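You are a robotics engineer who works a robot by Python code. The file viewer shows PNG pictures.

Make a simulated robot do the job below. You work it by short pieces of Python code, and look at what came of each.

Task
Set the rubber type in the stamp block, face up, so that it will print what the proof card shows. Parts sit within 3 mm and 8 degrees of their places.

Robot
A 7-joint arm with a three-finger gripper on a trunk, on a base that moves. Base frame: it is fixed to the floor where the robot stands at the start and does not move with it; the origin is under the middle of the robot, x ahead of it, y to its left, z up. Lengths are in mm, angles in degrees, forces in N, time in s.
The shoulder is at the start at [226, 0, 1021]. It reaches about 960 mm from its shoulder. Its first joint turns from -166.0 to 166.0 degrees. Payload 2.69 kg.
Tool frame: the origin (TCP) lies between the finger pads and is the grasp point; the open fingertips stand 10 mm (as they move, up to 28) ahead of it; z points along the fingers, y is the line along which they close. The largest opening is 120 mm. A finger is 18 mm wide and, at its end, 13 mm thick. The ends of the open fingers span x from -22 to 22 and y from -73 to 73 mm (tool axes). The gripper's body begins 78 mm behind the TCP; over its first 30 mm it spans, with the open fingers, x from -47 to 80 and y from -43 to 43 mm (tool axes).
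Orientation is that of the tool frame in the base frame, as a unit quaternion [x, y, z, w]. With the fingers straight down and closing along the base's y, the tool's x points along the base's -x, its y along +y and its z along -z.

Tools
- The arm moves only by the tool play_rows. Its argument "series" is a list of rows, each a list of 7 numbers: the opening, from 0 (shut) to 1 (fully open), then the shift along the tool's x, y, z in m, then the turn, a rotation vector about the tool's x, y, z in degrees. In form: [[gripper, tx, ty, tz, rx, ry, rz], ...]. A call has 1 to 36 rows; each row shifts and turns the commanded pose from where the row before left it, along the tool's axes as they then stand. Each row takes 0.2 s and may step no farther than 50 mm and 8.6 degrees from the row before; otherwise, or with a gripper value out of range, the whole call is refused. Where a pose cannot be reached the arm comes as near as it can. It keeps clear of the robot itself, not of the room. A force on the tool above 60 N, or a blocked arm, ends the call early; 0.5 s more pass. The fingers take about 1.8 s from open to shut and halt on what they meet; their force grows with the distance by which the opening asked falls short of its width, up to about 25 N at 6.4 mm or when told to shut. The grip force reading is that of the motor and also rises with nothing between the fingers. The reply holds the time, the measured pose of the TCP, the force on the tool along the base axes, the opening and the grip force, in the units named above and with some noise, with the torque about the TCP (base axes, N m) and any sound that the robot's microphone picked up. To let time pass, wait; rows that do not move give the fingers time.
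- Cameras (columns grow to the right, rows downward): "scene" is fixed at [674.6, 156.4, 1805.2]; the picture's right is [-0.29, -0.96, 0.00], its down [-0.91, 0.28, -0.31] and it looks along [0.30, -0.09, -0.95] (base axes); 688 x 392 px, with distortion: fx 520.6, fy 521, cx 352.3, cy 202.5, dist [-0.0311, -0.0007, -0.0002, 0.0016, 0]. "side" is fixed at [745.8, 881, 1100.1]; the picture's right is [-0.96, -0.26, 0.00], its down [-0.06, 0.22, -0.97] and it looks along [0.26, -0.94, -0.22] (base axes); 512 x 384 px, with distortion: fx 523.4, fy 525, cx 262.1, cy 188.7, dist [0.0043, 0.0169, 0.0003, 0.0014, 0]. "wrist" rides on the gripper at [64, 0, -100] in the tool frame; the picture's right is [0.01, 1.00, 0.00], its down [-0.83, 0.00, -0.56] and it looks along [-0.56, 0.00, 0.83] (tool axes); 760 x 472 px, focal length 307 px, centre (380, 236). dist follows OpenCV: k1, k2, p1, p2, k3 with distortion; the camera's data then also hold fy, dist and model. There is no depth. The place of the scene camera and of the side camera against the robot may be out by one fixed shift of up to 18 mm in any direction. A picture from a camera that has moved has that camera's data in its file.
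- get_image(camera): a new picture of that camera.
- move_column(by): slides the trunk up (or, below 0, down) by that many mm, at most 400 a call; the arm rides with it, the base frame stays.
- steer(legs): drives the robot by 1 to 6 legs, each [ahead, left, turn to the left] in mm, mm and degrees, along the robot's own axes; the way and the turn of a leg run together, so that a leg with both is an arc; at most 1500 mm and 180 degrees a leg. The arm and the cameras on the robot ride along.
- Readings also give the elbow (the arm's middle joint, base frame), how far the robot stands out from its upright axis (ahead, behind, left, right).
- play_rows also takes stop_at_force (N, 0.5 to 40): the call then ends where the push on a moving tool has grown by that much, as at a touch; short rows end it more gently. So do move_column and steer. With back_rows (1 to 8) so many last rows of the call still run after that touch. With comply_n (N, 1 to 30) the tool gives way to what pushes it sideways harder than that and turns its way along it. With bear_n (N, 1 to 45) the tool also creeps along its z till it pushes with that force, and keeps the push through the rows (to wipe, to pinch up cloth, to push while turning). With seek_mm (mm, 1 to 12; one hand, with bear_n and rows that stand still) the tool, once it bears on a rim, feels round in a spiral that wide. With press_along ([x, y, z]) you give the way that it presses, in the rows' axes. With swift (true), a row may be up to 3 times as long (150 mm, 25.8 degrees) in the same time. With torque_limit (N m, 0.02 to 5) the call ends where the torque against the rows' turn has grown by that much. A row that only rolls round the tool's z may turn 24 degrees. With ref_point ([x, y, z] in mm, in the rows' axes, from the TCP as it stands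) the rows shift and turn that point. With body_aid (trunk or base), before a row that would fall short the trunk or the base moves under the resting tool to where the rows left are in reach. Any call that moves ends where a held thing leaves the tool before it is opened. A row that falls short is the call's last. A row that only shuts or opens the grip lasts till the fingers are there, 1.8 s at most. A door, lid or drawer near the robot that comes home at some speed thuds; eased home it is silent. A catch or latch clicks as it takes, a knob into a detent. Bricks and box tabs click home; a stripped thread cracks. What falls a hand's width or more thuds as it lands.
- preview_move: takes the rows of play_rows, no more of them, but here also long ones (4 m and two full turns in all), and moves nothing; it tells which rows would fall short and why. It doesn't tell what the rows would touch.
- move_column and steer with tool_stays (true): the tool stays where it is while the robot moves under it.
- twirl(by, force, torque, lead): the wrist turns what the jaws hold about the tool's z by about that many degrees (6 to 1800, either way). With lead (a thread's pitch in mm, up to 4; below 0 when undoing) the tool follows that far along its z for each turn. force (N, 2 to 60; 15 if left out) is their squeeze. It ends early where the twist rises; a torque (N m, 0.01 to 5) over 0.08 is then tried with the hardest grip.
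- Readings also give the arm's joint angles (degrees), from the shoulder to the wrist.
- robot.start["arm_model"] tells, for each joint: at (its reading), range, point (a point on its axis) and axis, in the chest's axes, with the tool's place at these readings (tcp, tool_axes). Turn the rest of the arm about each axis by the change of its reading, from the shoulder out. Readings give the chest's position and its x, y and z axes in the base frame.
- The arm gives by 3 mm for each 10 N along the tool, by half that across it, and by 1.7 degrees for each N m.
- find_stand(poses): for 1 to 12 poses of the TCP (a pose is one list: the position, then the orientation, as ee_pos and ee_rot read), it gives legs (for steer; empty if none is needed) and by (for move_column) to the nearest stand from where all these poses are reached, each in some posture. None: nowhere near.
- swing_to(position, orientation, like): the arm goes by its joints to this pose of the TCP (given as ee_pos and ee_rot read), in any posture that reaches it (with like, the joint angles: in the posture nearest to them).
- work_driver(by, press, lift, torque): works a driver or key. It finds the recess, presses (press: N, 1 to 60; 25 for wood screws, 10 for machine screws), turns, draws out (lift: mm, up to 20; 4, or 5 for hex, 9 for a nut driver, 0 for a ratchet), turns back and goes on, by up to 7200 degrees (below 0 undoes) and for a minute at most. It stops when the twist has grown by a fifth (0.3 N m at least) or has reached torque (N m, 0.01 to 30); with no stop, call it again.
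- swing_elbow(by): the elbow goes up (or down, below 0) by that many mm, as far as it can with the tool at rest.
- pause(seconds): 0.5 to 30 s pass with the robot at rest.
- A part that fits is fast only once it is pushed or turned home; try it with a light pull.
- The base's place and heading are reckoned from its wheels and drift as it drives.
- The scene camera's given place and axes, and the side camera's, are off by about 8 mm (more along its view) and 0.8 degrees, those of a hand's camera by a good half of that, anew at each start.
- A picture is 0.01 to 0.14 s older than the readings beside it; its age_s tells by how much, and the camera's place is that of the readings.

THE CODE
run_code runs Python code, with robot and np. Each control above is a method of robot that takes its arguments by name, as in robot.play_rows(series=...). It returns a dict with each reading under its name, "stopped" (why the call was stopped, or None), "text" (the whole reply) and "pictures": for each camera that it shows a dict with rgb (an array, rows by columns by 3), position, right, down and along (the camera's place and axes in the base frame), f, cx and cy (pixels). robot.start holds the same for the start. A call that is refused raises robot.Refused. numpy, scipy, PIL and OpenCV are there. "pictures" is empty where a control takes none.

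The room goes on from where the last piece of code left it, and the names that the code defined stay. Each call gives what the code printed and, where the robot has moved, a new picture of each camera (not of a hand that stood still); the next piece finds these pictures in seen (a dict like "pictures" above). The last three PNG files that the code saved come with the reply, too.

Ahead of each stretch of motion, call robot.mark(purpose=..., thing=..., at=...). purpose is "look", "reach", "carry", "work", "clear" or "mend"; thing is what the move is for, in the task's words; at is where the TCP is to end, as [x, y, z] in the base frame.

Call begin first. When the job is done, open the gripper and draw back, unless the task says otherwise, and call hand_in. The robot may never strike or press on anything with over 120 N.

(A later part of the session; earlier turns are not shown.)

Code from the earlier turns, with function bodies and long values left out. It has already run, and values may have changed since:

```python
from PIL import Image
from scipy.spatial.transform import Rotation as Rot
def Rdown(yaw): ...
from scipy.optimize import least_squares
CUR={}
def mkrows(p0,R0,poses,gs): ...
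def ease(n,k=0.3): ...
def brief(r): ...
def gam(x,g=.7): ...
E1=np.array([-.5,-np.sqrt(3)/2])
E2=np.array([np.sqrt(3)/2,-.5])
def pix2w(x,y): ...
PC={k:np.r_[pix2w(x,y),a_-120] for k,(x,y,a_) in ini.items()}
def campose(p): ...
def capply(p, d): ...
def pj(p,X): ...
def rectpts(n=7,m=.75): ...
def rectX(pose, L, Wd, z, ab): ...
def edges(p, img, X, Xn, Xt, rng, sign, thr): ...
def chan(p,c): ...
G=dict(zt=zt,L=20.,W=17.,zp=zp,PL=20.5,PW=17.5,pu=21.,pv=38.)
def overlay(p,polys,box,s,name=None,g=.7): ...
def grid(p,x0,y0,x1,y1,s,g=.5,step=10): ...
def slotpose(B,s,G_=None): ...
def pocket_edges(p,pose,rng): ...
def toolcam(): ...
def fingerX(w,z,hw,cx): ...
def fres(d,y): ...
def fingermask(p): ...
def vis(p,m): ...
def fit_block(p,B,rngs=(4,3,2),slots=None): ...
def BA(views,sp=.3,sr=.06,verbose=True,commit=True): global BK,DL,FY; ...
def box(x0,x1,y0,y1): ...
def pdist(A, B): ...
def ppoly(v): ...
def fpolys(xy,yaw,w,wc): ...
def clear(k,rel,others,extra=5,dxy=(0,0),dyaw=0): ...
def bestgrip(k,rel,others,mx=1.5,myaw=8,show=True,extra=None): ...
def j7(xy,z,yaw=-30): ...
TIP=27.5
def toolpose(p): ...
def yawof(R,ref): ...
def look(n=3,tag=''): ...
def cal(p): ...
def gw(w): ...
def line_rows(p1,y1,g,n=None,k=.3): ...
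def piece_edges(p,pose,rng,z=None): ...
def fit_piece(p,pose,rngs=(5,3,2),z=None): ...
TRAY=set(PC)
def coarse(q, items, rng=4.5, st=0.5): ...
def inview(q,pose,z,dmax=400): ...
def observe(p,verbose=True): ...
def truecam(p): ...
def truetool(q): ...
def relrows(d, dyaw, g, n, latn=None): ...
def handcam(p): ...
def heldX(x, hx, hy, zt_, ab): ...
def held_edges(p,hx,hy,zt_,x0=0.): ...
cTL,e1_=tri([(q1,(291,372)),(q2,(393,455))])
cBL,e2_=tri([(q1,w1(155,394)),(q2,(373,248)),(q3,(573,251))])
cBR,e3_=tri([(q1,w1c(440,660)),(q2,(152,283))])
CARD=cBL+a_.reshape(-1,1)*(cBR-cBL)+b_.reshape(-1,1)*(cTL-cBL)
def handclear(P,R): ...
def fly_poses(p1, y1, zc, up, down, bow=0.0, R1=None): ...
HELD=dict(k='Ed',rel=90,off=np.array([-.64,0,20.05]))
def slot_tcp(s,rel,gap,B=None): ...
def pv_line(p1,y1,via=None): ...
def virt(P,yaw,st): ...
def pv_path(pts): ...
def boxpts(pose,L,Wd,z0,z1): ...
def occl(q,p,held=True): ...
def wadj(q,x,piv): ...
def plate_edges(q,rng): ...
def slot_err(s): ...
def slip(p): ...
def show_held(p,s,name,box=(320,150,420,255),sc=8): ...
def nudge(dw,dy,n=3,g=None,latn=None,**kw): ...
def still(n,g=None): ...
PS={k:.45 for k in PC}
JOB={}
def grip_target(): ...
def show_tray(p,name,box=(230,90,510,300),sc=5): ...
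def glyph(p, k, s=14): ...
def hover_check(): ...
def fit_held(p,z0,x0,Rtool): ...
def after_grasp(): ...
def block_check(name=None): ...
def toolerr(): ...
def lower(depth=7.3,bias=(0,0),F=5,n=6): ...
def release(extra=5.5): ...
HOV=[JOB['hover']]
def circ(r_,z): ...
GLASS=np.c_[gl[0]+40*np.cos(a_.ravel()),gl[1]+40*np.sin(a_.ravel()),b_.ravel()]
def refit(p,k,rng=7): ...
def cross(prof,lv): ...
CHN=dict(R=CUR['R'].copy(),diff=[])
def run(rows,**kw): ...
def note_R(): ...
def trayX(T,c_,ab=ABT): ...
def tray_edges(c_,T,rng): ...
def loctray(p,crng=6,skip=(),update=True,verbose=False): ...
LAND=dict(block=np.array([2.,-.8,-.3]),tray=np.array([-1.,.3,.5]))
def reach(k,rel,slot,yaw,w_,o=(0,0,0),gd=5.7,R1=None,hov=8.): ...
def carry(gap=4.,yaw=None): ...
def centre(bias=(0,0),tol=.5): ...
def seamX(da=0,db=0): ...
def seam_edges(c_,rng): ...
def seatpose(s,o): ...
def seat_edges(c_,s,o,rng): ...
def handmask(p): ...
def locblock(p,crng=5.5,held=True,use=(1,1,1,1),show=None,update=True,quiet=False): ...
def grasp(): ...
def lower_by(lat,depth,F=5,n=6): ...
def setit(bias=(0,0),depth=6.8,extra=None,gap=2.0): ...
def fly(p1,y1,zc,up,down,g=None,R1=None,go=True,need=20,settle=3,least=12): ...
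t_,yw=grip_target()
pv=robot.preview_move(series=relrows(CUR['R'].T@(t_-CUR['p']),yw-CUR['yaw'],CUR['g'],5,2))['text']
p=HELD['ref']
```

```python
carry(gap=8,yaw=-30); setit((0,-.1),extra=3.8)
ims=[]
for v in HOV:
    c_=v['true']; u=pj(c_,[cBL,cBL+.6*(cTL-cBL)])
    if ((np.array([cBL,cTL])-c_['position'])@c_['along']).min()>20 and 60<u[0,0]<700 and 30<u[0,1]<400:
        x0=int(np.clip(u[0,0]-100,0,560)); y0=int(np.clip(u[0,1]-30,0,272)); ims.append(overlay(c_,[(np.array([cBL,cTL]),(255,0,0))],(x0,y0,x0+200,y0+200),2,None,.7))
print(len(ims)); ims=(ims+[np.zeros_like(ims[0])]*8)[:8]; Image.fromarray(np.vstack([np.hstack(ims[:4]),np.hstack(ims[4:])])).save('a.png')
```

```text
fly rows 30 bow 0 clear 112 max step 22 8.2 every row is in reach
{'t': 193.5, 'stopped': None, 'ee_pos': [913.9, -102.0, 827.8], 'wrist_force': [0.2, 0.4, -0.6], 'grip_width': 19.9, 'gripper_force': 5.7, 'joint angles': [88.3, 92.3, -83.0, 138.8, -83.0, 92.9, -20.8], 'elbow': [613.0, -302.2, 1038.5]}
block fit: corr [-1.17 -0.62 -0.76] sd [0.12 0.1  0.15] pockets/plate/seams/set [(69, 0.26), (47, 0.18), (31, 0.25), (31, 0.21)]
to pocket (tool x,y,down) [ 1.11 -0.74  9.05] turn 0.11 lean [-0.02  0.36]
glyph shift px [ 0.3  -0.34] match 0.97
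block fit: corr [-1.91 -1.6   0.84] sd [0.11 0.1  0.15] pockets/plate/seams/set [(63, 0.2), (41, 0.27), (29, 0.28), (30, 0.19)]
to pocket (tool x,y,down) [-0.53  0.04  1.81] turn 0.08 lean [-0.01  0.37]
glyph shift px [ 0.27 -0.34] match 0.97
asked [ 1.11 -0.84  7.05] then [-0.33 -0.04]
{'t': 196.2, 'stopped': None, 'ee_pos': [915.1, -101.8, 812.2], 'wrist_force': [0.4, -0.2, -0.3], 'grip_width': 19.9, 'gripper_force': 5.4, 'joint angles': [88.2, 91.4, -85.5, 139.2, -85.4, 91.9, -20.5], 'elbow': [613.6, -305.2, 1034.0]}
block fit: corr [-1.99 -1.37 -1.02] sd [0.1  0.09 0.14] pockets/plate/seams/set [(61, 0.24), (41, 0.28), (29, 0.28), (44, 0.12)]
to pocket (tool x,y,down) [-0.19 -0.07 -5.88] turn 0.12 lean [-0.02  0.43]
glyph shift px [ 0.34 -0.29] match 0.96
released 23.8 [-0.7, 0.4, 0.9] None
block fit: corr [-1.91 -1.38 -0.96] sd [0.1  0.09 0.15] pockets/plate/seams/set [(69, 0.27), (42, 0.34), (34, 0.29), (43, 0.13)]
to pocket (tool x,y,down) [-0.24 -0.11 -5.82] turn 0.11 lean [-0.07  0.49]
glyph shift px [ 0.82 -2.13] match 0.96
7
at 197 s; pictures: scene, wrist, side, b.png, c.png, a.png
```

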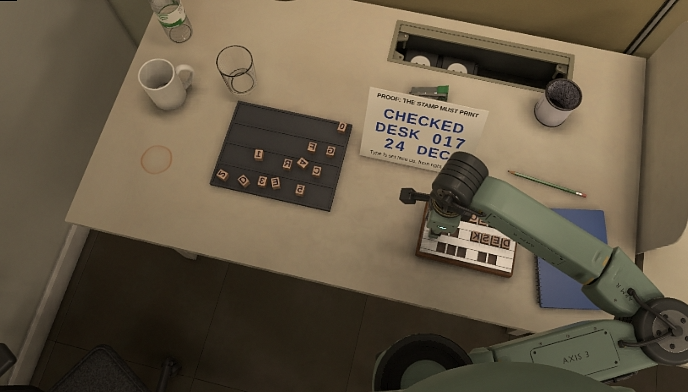

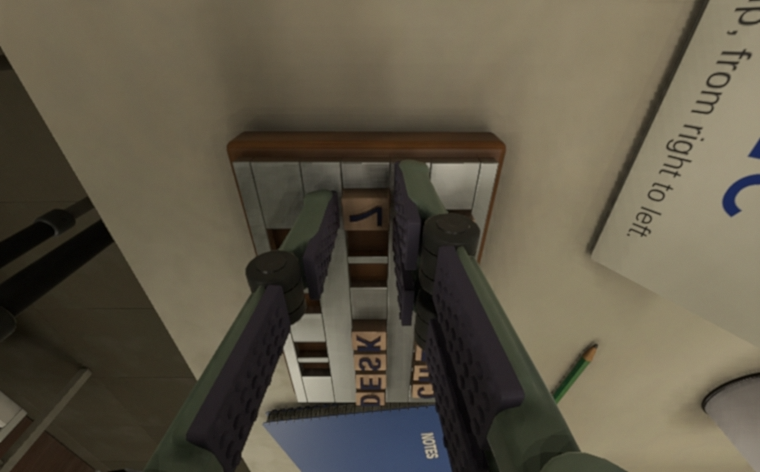

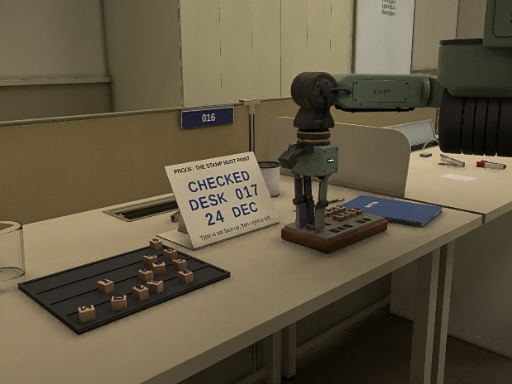

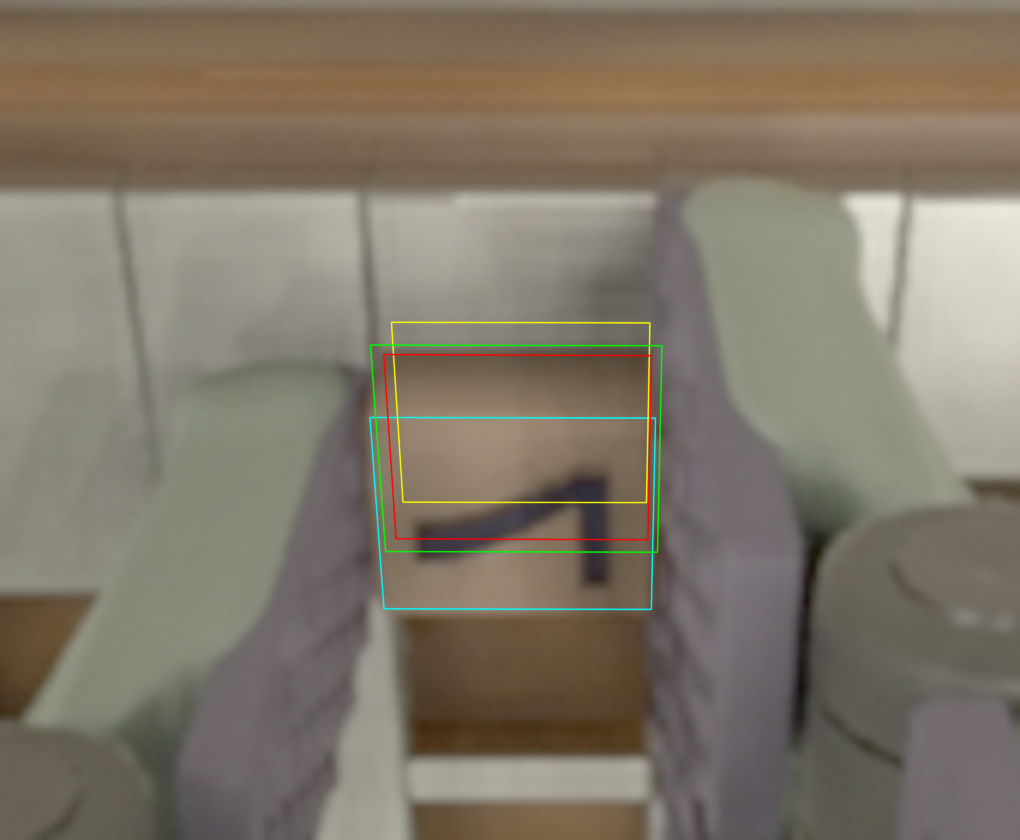

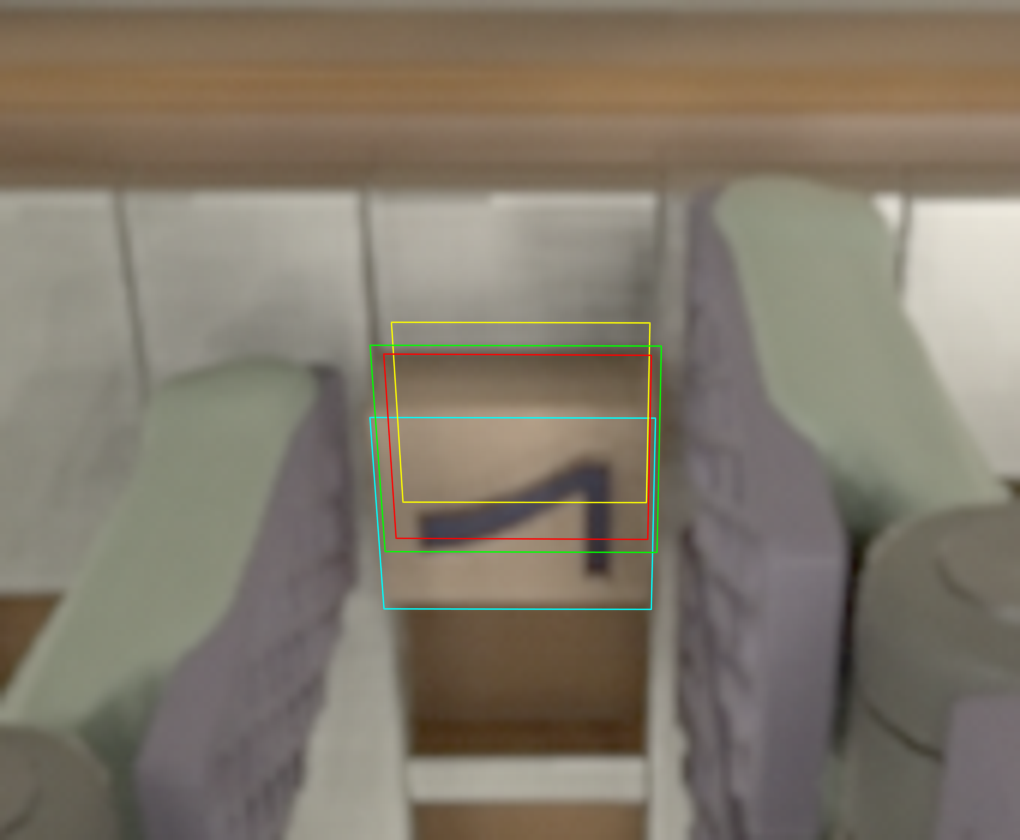

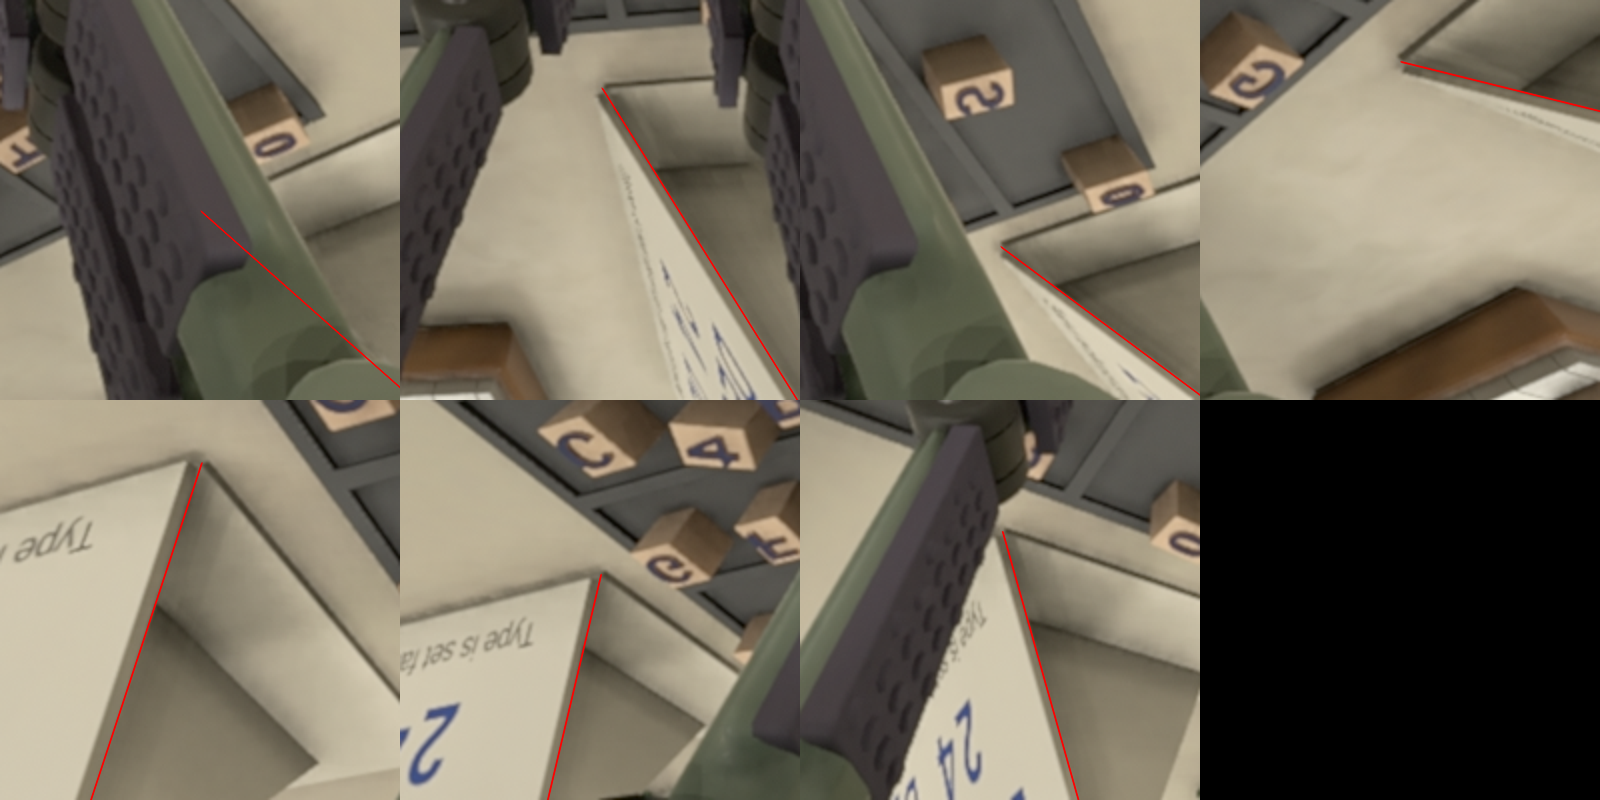

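```python
nrm=np.cross(cBR-cBL,cTL-cBL); nrm/=np.linalg.norm(nrm); nrm*=np.sign(nrm[2])
edge=cBL+np.linspace(0,1,120)[:,None]*(cTL-cBL); OBST=np.r_[CARD,CARD+4*nrm,edge,edge+4*nrm,GLASS]
print(PC['0'],PS['0'])
for dyaw in(0,3,6):
    for oy in(0,2,3):
        yw=PC['0'][2]+90+dyaw; xy=PC['0'][:2]+Rdown(yw)[:2,:2]@[0,oy]
        print(dyaw,oy,[round(handclear(np.r_[xy,z],Rdown(yw)),1) for z in(792,806,825)],round(min(pdist(f,ppoly(PC['0'])) for f in fpolys(xy,yw,27,27)),1))
```

```text
[1195.96   19.44  -33.76] 0.2779446327672477
0 0 [np.float64(3.8), np.float64(3.8), np.float64(3.8)] 5.5
0 2 [np.float64(5.8), np.float64(5.8), np.float64(5.8)] 3.5
0 3 [np.float64(6.8), np.float64(6.8), np.float64(6.8)] 2.5
3 0 [np.float64(5.8), np.float64(5.8), np.float64(5.8)] 5.0
3 2 [np.float64(7.8), np.float64(7.8), np.float64(7.8)] 3.0
3 3 [np.float64(8.8), np.float64(8.8), np.float64(8.8)] 2.0
6 0 [np.float64(6.7), np.float64(7.0), np.float64(7.3)] 4.5
6 2 [np.float64(8.7), np.float64(9.0), np.float64(9.3)] 2.5
6 3 [np.float64(9.7), np.float64(10.0), np.float64(10.3)] 1.5
at 197 s; pictures: none, as the robot has not moved
```

```python
JOB.clear(); JOB.update(k='0',rel=90,slot='r2_5',yaw=61,w=27,o=np.array([0,2.,5.]),gd=5.7)
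t_,yw=grip_target(); hv=t_+[0,0,5.7+8]+Rdown(yw)@[0,4,0]
rows,cl=fly(hv,yw,845,14,10,g=gw(27),go=False); print(cl.round(0))
def fly_to_zero():
    # pass in front of the card, come in along the tray's edge a little to the left, then settle beside the 0
    p0,R0,y0=CUR['p'],CUR['R'],CUR['yaw']; n=14; s=np.r_[0,0,ease(n),1,1]
    c1=p0[:2]+(hv[:2]-p0[:2])*.25-E2*25; c2=hv[:2]-E2*95-E1*55
    z=np.r_[p0[2]+5,p0[2]+14,p0[2]+27,np.full(n-5,845.),842,836,826,hv[2]+10,hv[2]+3,hv[2]]
    E0=Rot.from_matrix(R0@Rdown(y0).T).as_rotvec(); sy=np.r_[0,0,ease(n,.2),1,1]
    return [(np.r_[(1-t)**3*p0[:2]+3*t*(1-t)**2*c1+3*t*t*(1-t)*c2+t**3*hv[:2],zz],Rot.from_rotvec(E0*(1-u)).as_matrix()@Rdown(y0+(yw-y0)*u)) for t,u,zz in zip(s,sy,z)]
ps=fly_to_zero(); cl=np.array([handclear(*x) for x in ps]); print(cl.round(0))
rows=mkrows(CUR['p'],CUR['R'],ps,[CUR['g']]*3+[gw(27)]*(len(ps)-3)); rows+=still(3,gw(27)); A=np.array(rows); print(np.linalg.norm(A[:,1:4],axis=1).max(),np.linalg.norm(A[:,4:],axis=1).max())
pv=robot.preview_move(series=rows)['text']; print(pv); assert pv.startswith('every') and cl.min()>11
robot.mark(purpose="reach",thing="rubber type 0",at=[float(v) for v in t_])
CUR['yaw_cmd']=yw; r=run(rows); print(brief(r)); assert not r['stopped']
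p=hover_check(); HOV.append(p); print('card clearance now',handclear(CUR['p'],CUR['R']))
```

```text
fly rows 21 bow 100 clear 8 max step 45 8.3 every row is in reach
[109. 111. 117. 123. 130. 134. 135. 130. 118. 101.  77.  52.  24.   8.   8.  13.  13.  13.]
[109. 111. 114. 112. 104.  94.  82.  69.  55.  44.  43.  32.  29.  17.  14.  13.  13.  13.]
0.038167923917467185 7.599241456687294
every row is in reach
{'t': 201.1, 'stopped': None, 'ee_pos': [1200.5, 18.5, 805.9], 'wrist_force': [0.3, -0.8, -0.5], 'grip_width': 28.0, 'gripper_force': 0.0, 'joint angles': [37.1, 90.9, -88.1, 90.0, -89.0, 91.9, -110.2], 'elbow': [905.2, -189.0, 1028.1]}
tray fit: corr [ 1.63 -2.47  1.1   0.02 -0.02  0.14] sd [0.17 0.15 0.31] rim 22 0.09 pieces {'0': 0.2, 'G': 0.1, 'F': 0.1}
to grasp (tool axes) [ 3.31 -4.31 13.58] turn -0.38 seen True lean [-0.12  0.25]
clearances {'0': 3.2}
card clearance now 12.794710219510286
at 201 s; pictures: scene, wrist, side, a.png
```

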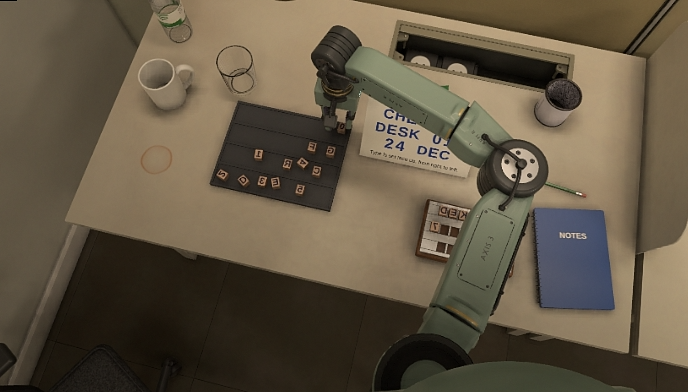

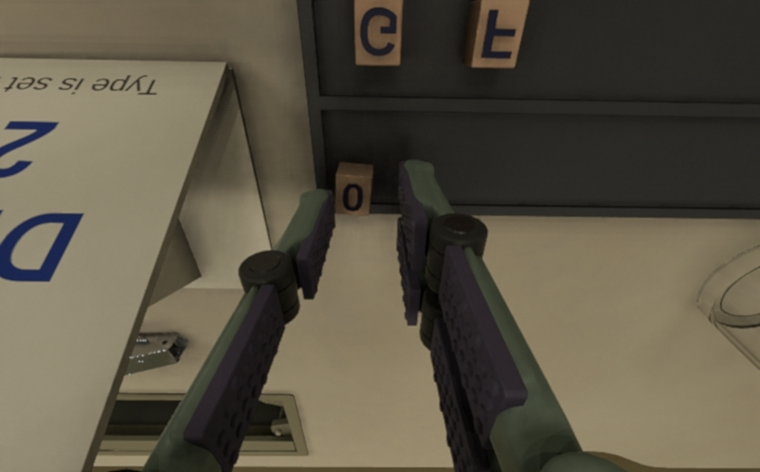

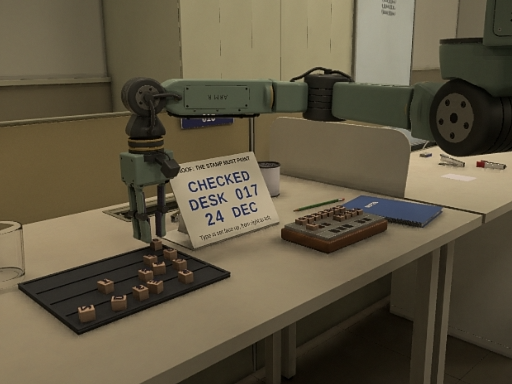

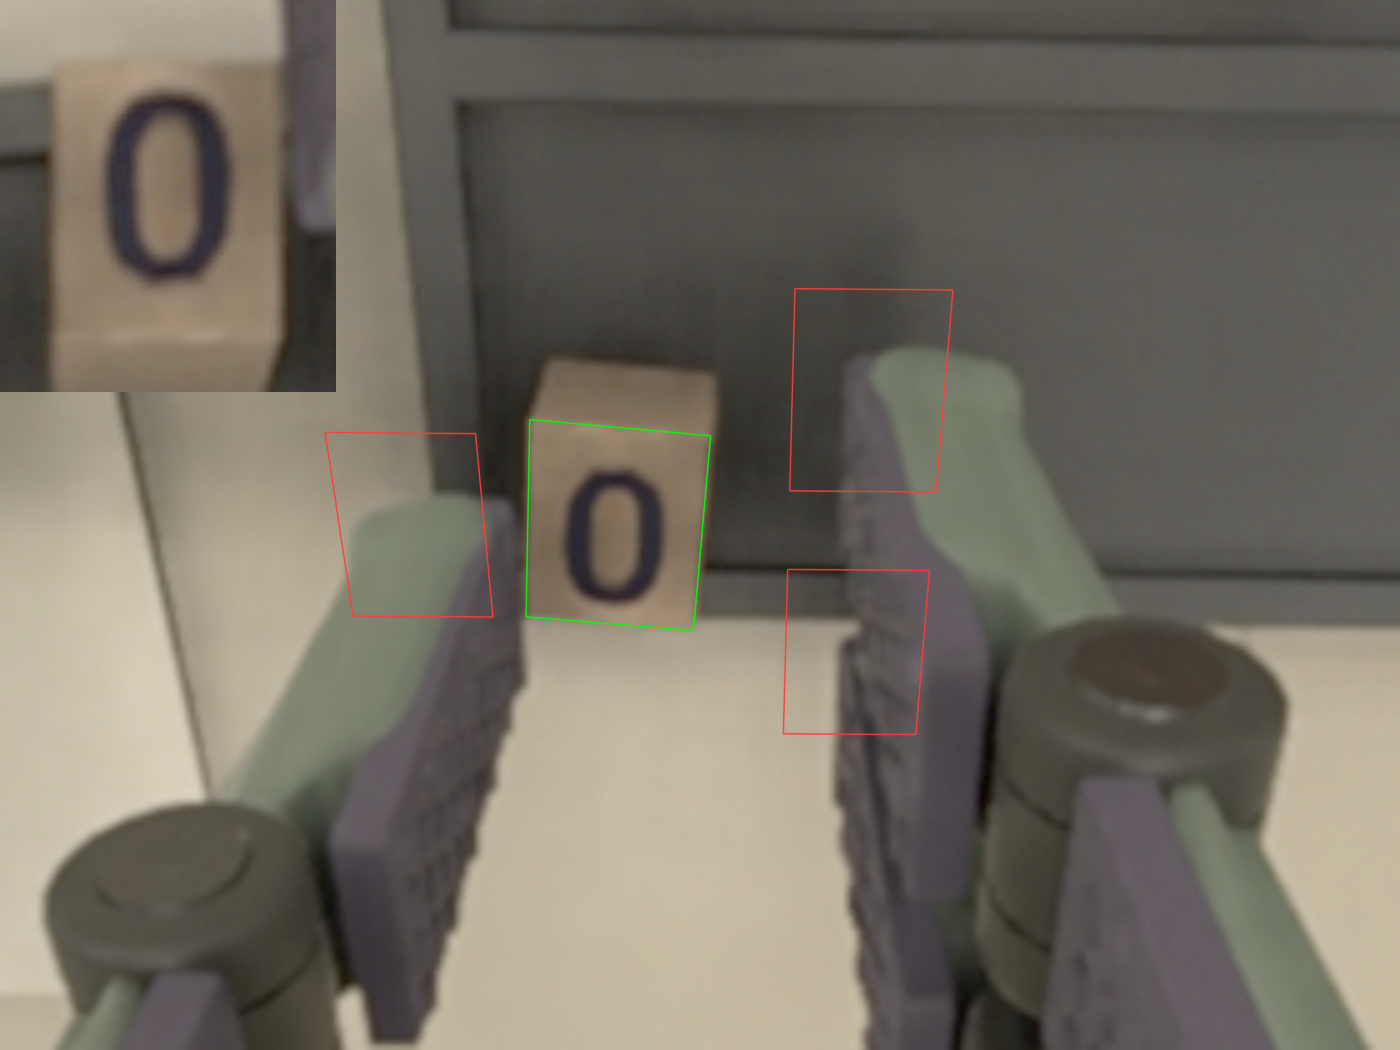

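```python
def fit_held(p,z0,x0,Rtool):
    hx,hy=(G['L']/2,G['W']/2) if HELD['rel']%180 else (G['W']/2,G['L']/2)
    c_=handcam(p); t=np.linspace(-.7,.7,9); o=np.ones(9); dn=Rtool.T@[0,0,-1.]; tilt=np.degrees(np.arctan2(dn[0],dn[2]))
    E_=[(np.c_[o,t,0*o],[1,0,0],.7,1),(np.c_[-o,t,0*o],[-1,0,0],1,1),(np.c_[o,t,G['h']*o],[0,0,1],-1,.3)]
    XX=lambda x,ab:heldX([x[0],0,tilt,x[1]],hx,hy,z0,ab); x=np.array([x0,0.])
    for rng in(4,2.5):
        ob=[]
        for j,(ab,nrm,bf,wt) in enumerate(E_):
            X=XX(x,ab); m,n,ok,inn,ou,off=edges(c_,chan(p,0),X,X+nrm,X+[0,1,0],rng,-1,1.2)
            if j==1:
                m2,n2,ok2,in2,ou2,_=edges(c_,chan(p,0),X,X+nrm,X+[0,1,0],rng,1,1.2)
                if np.median((ou2-in2)*ok2)>np.median((inn-ou)*ok): m,n,ok,bf=m2,n2,ok2,-.3
            ob.append((ab,m,n,ok,bf*G['bias'],wt))
        f=lambda x:np.r_[np.concatenate([wt*(np.sum((pj(c_,XX(x,ab))-m)*n,1)+b_)[ok] for ab,m,n,ok,b_,wt in ob]),.05*x[1],.01*(x[0]-x0)]
        x=least_squares(f,x,loss='soft_l1',f_scale=.4).x
    rs=[(round(float(np.mean((np.sum((pj(c_,XX(x,ab))-m)*n,1)+b_)[ok])),2),int(ok.sum())) if ok.any() else None for ab,m,n,ok,b_,wt in ob]
    print('held x,turn',x,'expected x %.2f z %.2f tilt %.2f'%(x0,z0,tilt),'edge resid',rs)
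    HELD.update(off=np.array([x[0],0,z0]),fit=np.array([x[0],z0,tilt,x[1]]),foot=XX(x,np.array([[0,0,G['h']]]))[0],ref=p,hxy=(hx,hy))
    return rs
grasp(); print(handclear(CUR['p'],CUR['R']))
show_held(HELD['ref'],'r2_5','a.png',(310,150,430,270),7);
```

```text
{'t': 203.2, 'stopped': None, 'ee_pos': [1194.6, 15.9, 791.6], 'wrist_force': [-0.2, 0.1, 0.0], 'grip_width': 16.4, 'gripper_force': 4.8, 'joint angles': [38.0, 88.9, -88.5, 91.3, -90.9, 91.6, -109.4], 'elbow': [901.0, -194.2, 1018.6]}
tray fit: corr [ 0.39 -1.92 -0.26 -0.01 -0.03 -0.05] sd [0.19 0.13 0.26] rim 19 0.13 pieces {'G': 0.0, 'F': 0.1}
held x,turn [0.67 1.61] expected x -0.09 z 20.65 tilt -0.17 edge resid [(-0.35, 9), (-1.17, 5), (1.07, 9)]
piece was at [-0.09 -1.57 20.65]
descent error (base) [-0.01 -0.36 -1.14]
7.855823138640162
at 203 s; pictures: scene, wrist, side, a.png
```

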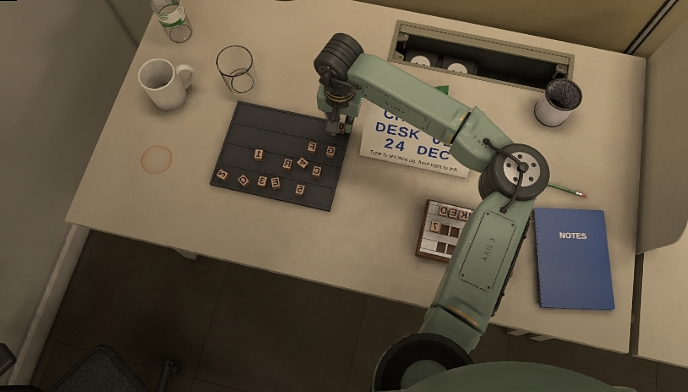

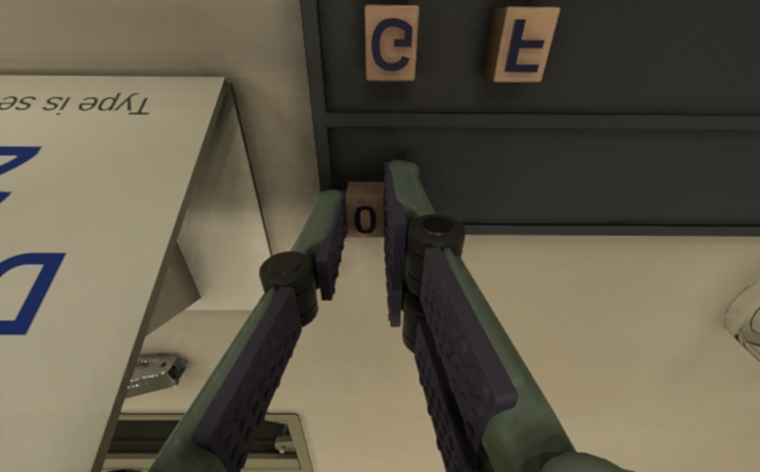

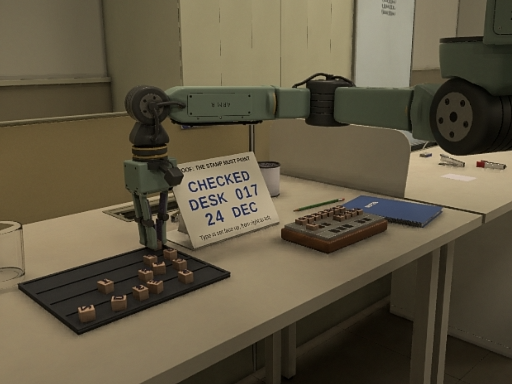

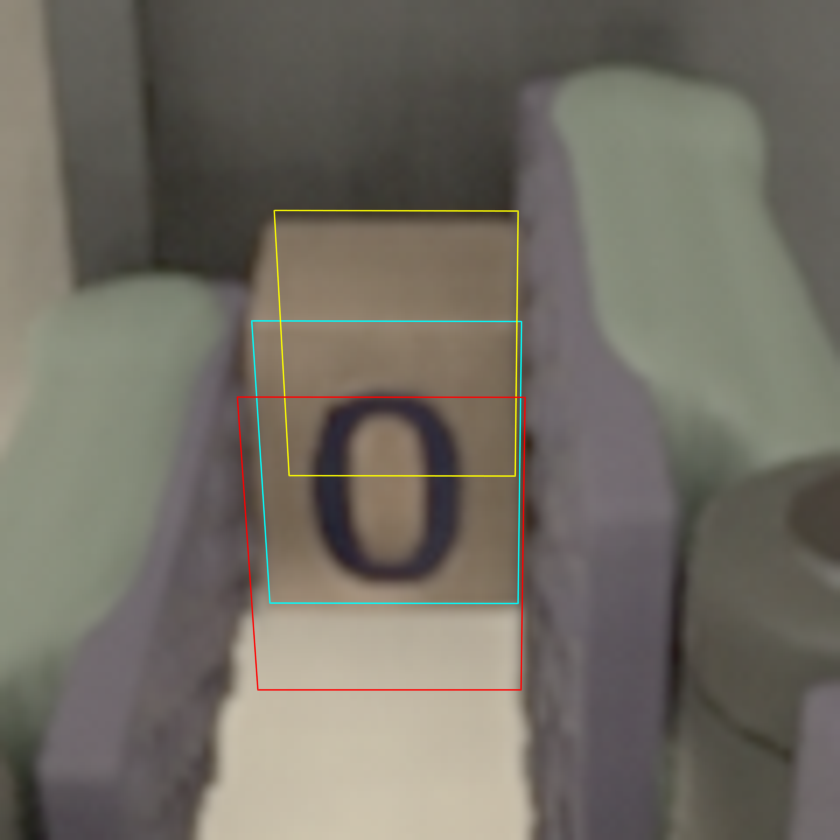

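```python
for k_ in('off','fit','foot'): HELD[k_][0]-=.54
CUR['R']=Rot.from_rotvec(np.radians(np.mean(CHN['diff'][-60:],0))).as_matrix()@CHN['R']; CUR['yaw']=yawof(CUR['R'],CUR['yaw_cmd'])
t_,yw=slot_tcp('r2_5',90,7); t1=t_+LAND['block']; p0,R0,y0=CUR['p'],CUR['R'],CUR['yaw']; n=14; s=np.r_[0,0,ease(n),1,1]
a0=p0[:2]-E1*5; c1=a0-E2*95-E1*55; c2=t1[:2]+(p0[:2]-t1[:2])*.25-E2*20
z=np.r_[p0[2]+8,p0[2]+22,p0[2]+40,p0[2]+53,np.full(n-5,850.),848,841,t1[2]+10,t1[2]+3,t1[2]]
E0=Rot.from_matrix(R0@Rdown(y0).T).as_rotvec()
ps=[(np.r_[(1-t)**3*a0+3*t*(1-t)**2*c1+3*t*t*(1-t)*c2+t**3*t1[:2],zz],Rot.from_rotvec(E0*(1-t)).as_matrix()@Rdown(y0+(yw-y0)*t)) for t,zz in zip(s,z)]
ps[0]=(np.r_[p0[:2]-E1*1.5,z[0]],ps[0][1])
cl=np.array([handclear(*x) for x in ps]); print(cl.round(0)); rows=mkrows(p0,R0,ps,[CUR['g']]*len(ps))+still(3); A=np.array(rows); print(np.linalg.norm(A[:,1:4],axis=1).max())
pv=robot.preview_move(series=rows)['text']; print(pv); assert pv.startswith('every') and cl.min()>8.5
robot.mark(purpose="carry",thing="rubber type 0",at=[float(t_[0]),float(t_[1]),float(t_[2]-14.5)])
CUR['yaw_cmd']=yw; r=run(rows); print(brief(r)); assert not r['stopped']
block_check('a.png'); setit((.15,0))
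```

```text
[ 10.  13.  16.  23.  29.  29.  34.  51.  66.  80.  92. 102. 111. 116. 117. 116. 113. 113.]
0.0427510992829373
every row is in reach
{'t': 207.5, 'stopped': None, 'ee_pos': [892.2, -135.4, 825.7], 'wrist_force': [0.5, 0.8, -0.5], 'grip_width': 15.4, 'gripper_force': 5.1, 'joint angles': [95.0, 89.7, -82.7, 139.1, -84.9, 95.1, -117.4], 'elbow': [567.9, -294.7, 1026.6]}
block fit: corr [ 0.39  0.48 -0.24] sd [0.09 0.07 0.1 ] pockets/plate/seams/set [(140, 0.35), (48, 0.44), (31, 0.55), (124, 0.13)]
to pocket (tool x,y,down) [-1.18 -2.23  7.53] turn 0.08 lean [-0.15 -0.12]
glyph shift px [-0.   0.1] match 0.97
block fit: corr [ 0.74 -0.44 -0.62] sd [0.07 0.06 0.09] pockets/plate/seams/set [(140, 0.31), (48, 0.36), (33, 0.47), (131, 0.13)]
to pocket (tool x,y,down) [-0.49  1.19  1.45] turn 0.08 lean [-0.19 -0.13]
glyph shift px [-0.    0.16] match 0.96
asked [-1.03 -2.23  5.53] then [-0.21  0.74]
{'t': 210.2, 'stopped': None, 'ee_pos': [893.7, -137.5, 811.0], 'wrist_force': [-0.1, 0.3, -0.2], 'grip_width': 15.4, 'gripper_force': 7.5, 'joint angles': [95.4, 88.9, -85.0, 139.0, -87.2, 94.2, -118.0], 'elbow': [569.7, -293.9, 1020.2]}
block fit: corr [-0.72 -0.98  0.71] sd [0.06 0.05 0.08] pockets/plate/seams/set [(140, 0.38), (50, 0.54), (24, 0.49), (122, 0.13)]
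to pocket (tool x,y,down) [ 0.49  0.26 -6.22] turn 0.17 lean [-0.19 -0.13]
glyph shift px [-0.    0.35] match 0.97
released 21.7 [0.8, 0.2, -0.3] None
block fit: corr [-0.71 -1.01  0.69] sd [0.06 0.05 0.09] pockets/plate/seams/set [(140, 0.37), (49, 0.57), (25, 0.48), (116, 0.12)]
to pocket (tool x,y,down) [ 0.5   0.27 -6.25] turn 0.18 lean [-0.21 -0.12]
glyph shift px [ 0.16 -1.53] match 0.95
at 211 s; pictures: scene, wrist, side, a.png, b.png, c.png
```

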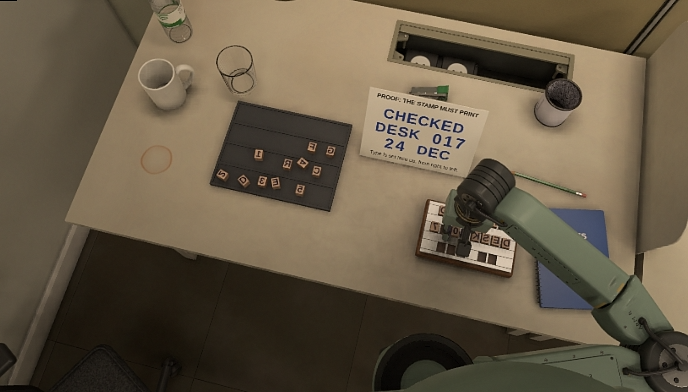

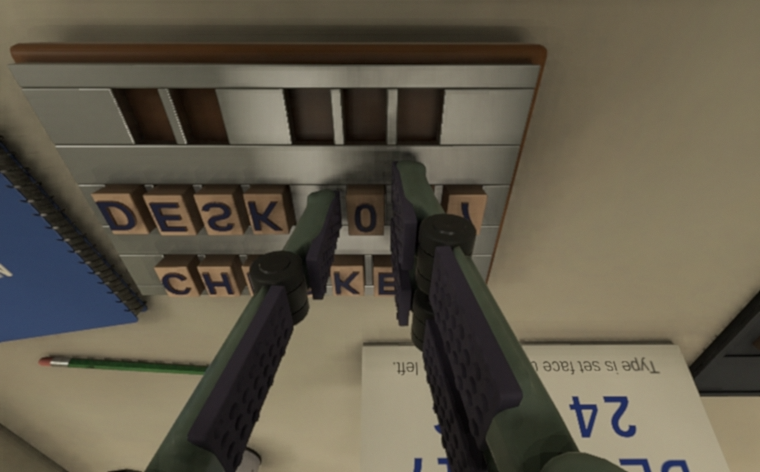

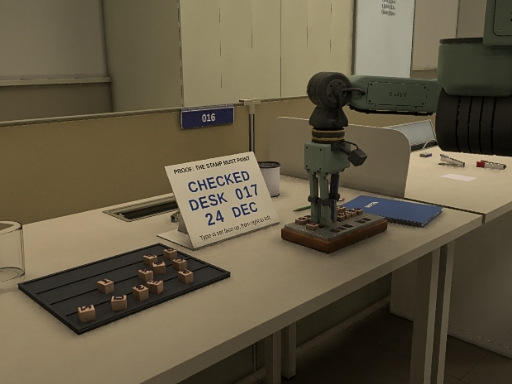

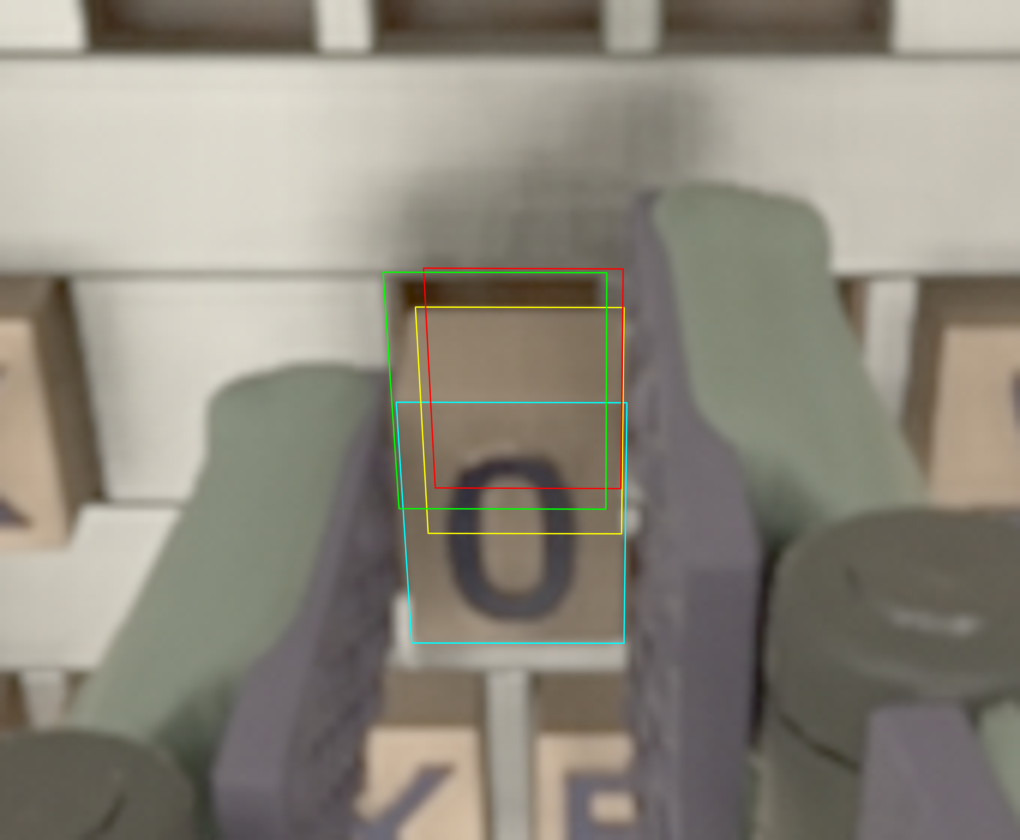

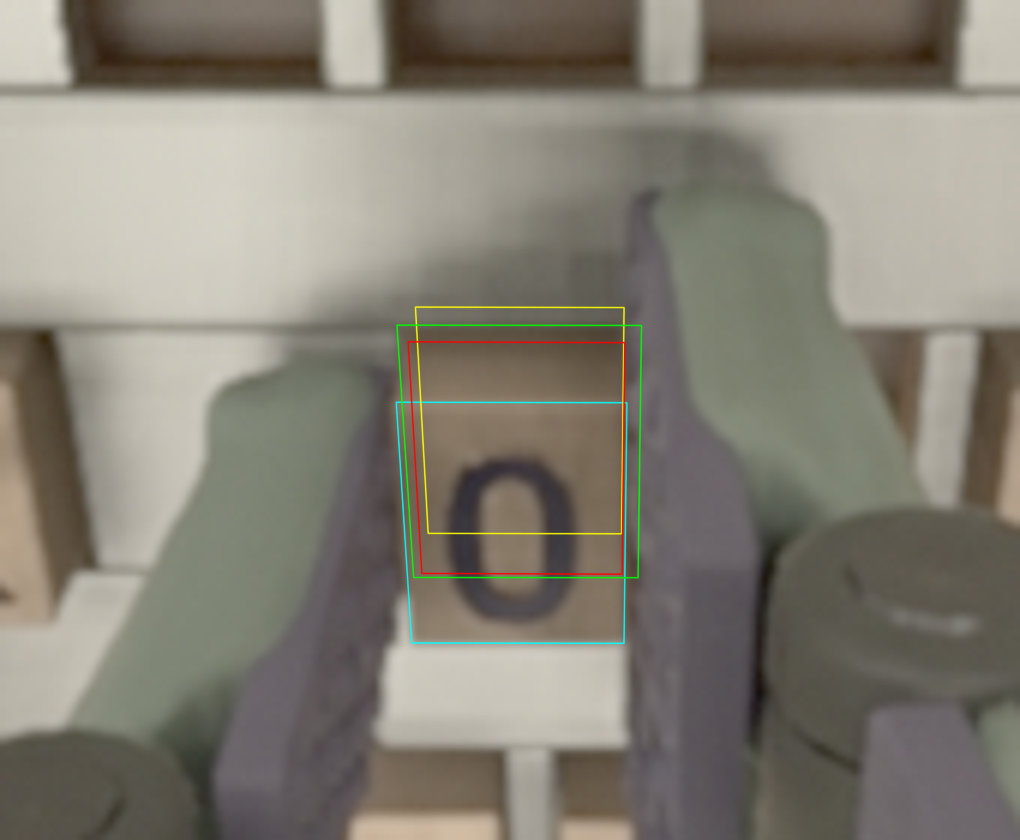

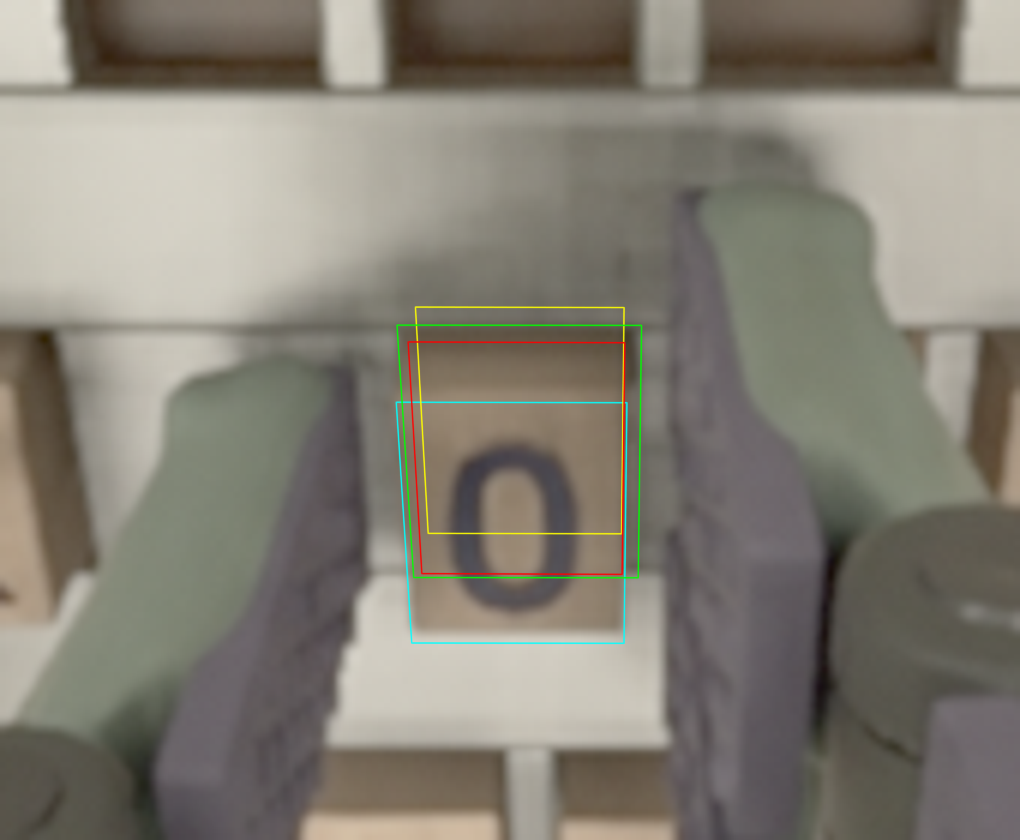

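```python
p=reach('1',0,'r2_6',-21,26,gd=5.0); HOV.append(p)
```

```text
fly rows 21 bow 0 clear 79 max step 41 7.4 every row is in reach
{'t': 215.1, 'stopped': None, 'ee_pos': [1184.6, 207.4, 807.4], 'wrist_force': [0.6, -0.9, -0.5], 'grip_width': 27.2, 'gripper_force': 0.0, 'joint angles': [16.9, 98.0, -95.3, 89.2, -81.8, 85.0, -9.3], 'elbow': [971.6, -82.0, 1068.3]}
tray fit: corr [ 0.45 -1.84  0.77  0.06 -0.01  0.  ] sd [0.18 0.12 0.11] rim 38 0.12 pieces {'Dc': 0.1, 'Cc': 0.0, 'R': 0.0, '4': 0.1, '1': 0.1, '3': 0.1}
to grasp (tool axes) [ 0.06 -1.06 14.16] turn 0.13 seen True lean [-0.06  0.13]
clearances {'1': 3.6}
at 215 s; pictures: scene, wrist, side, a.png
```

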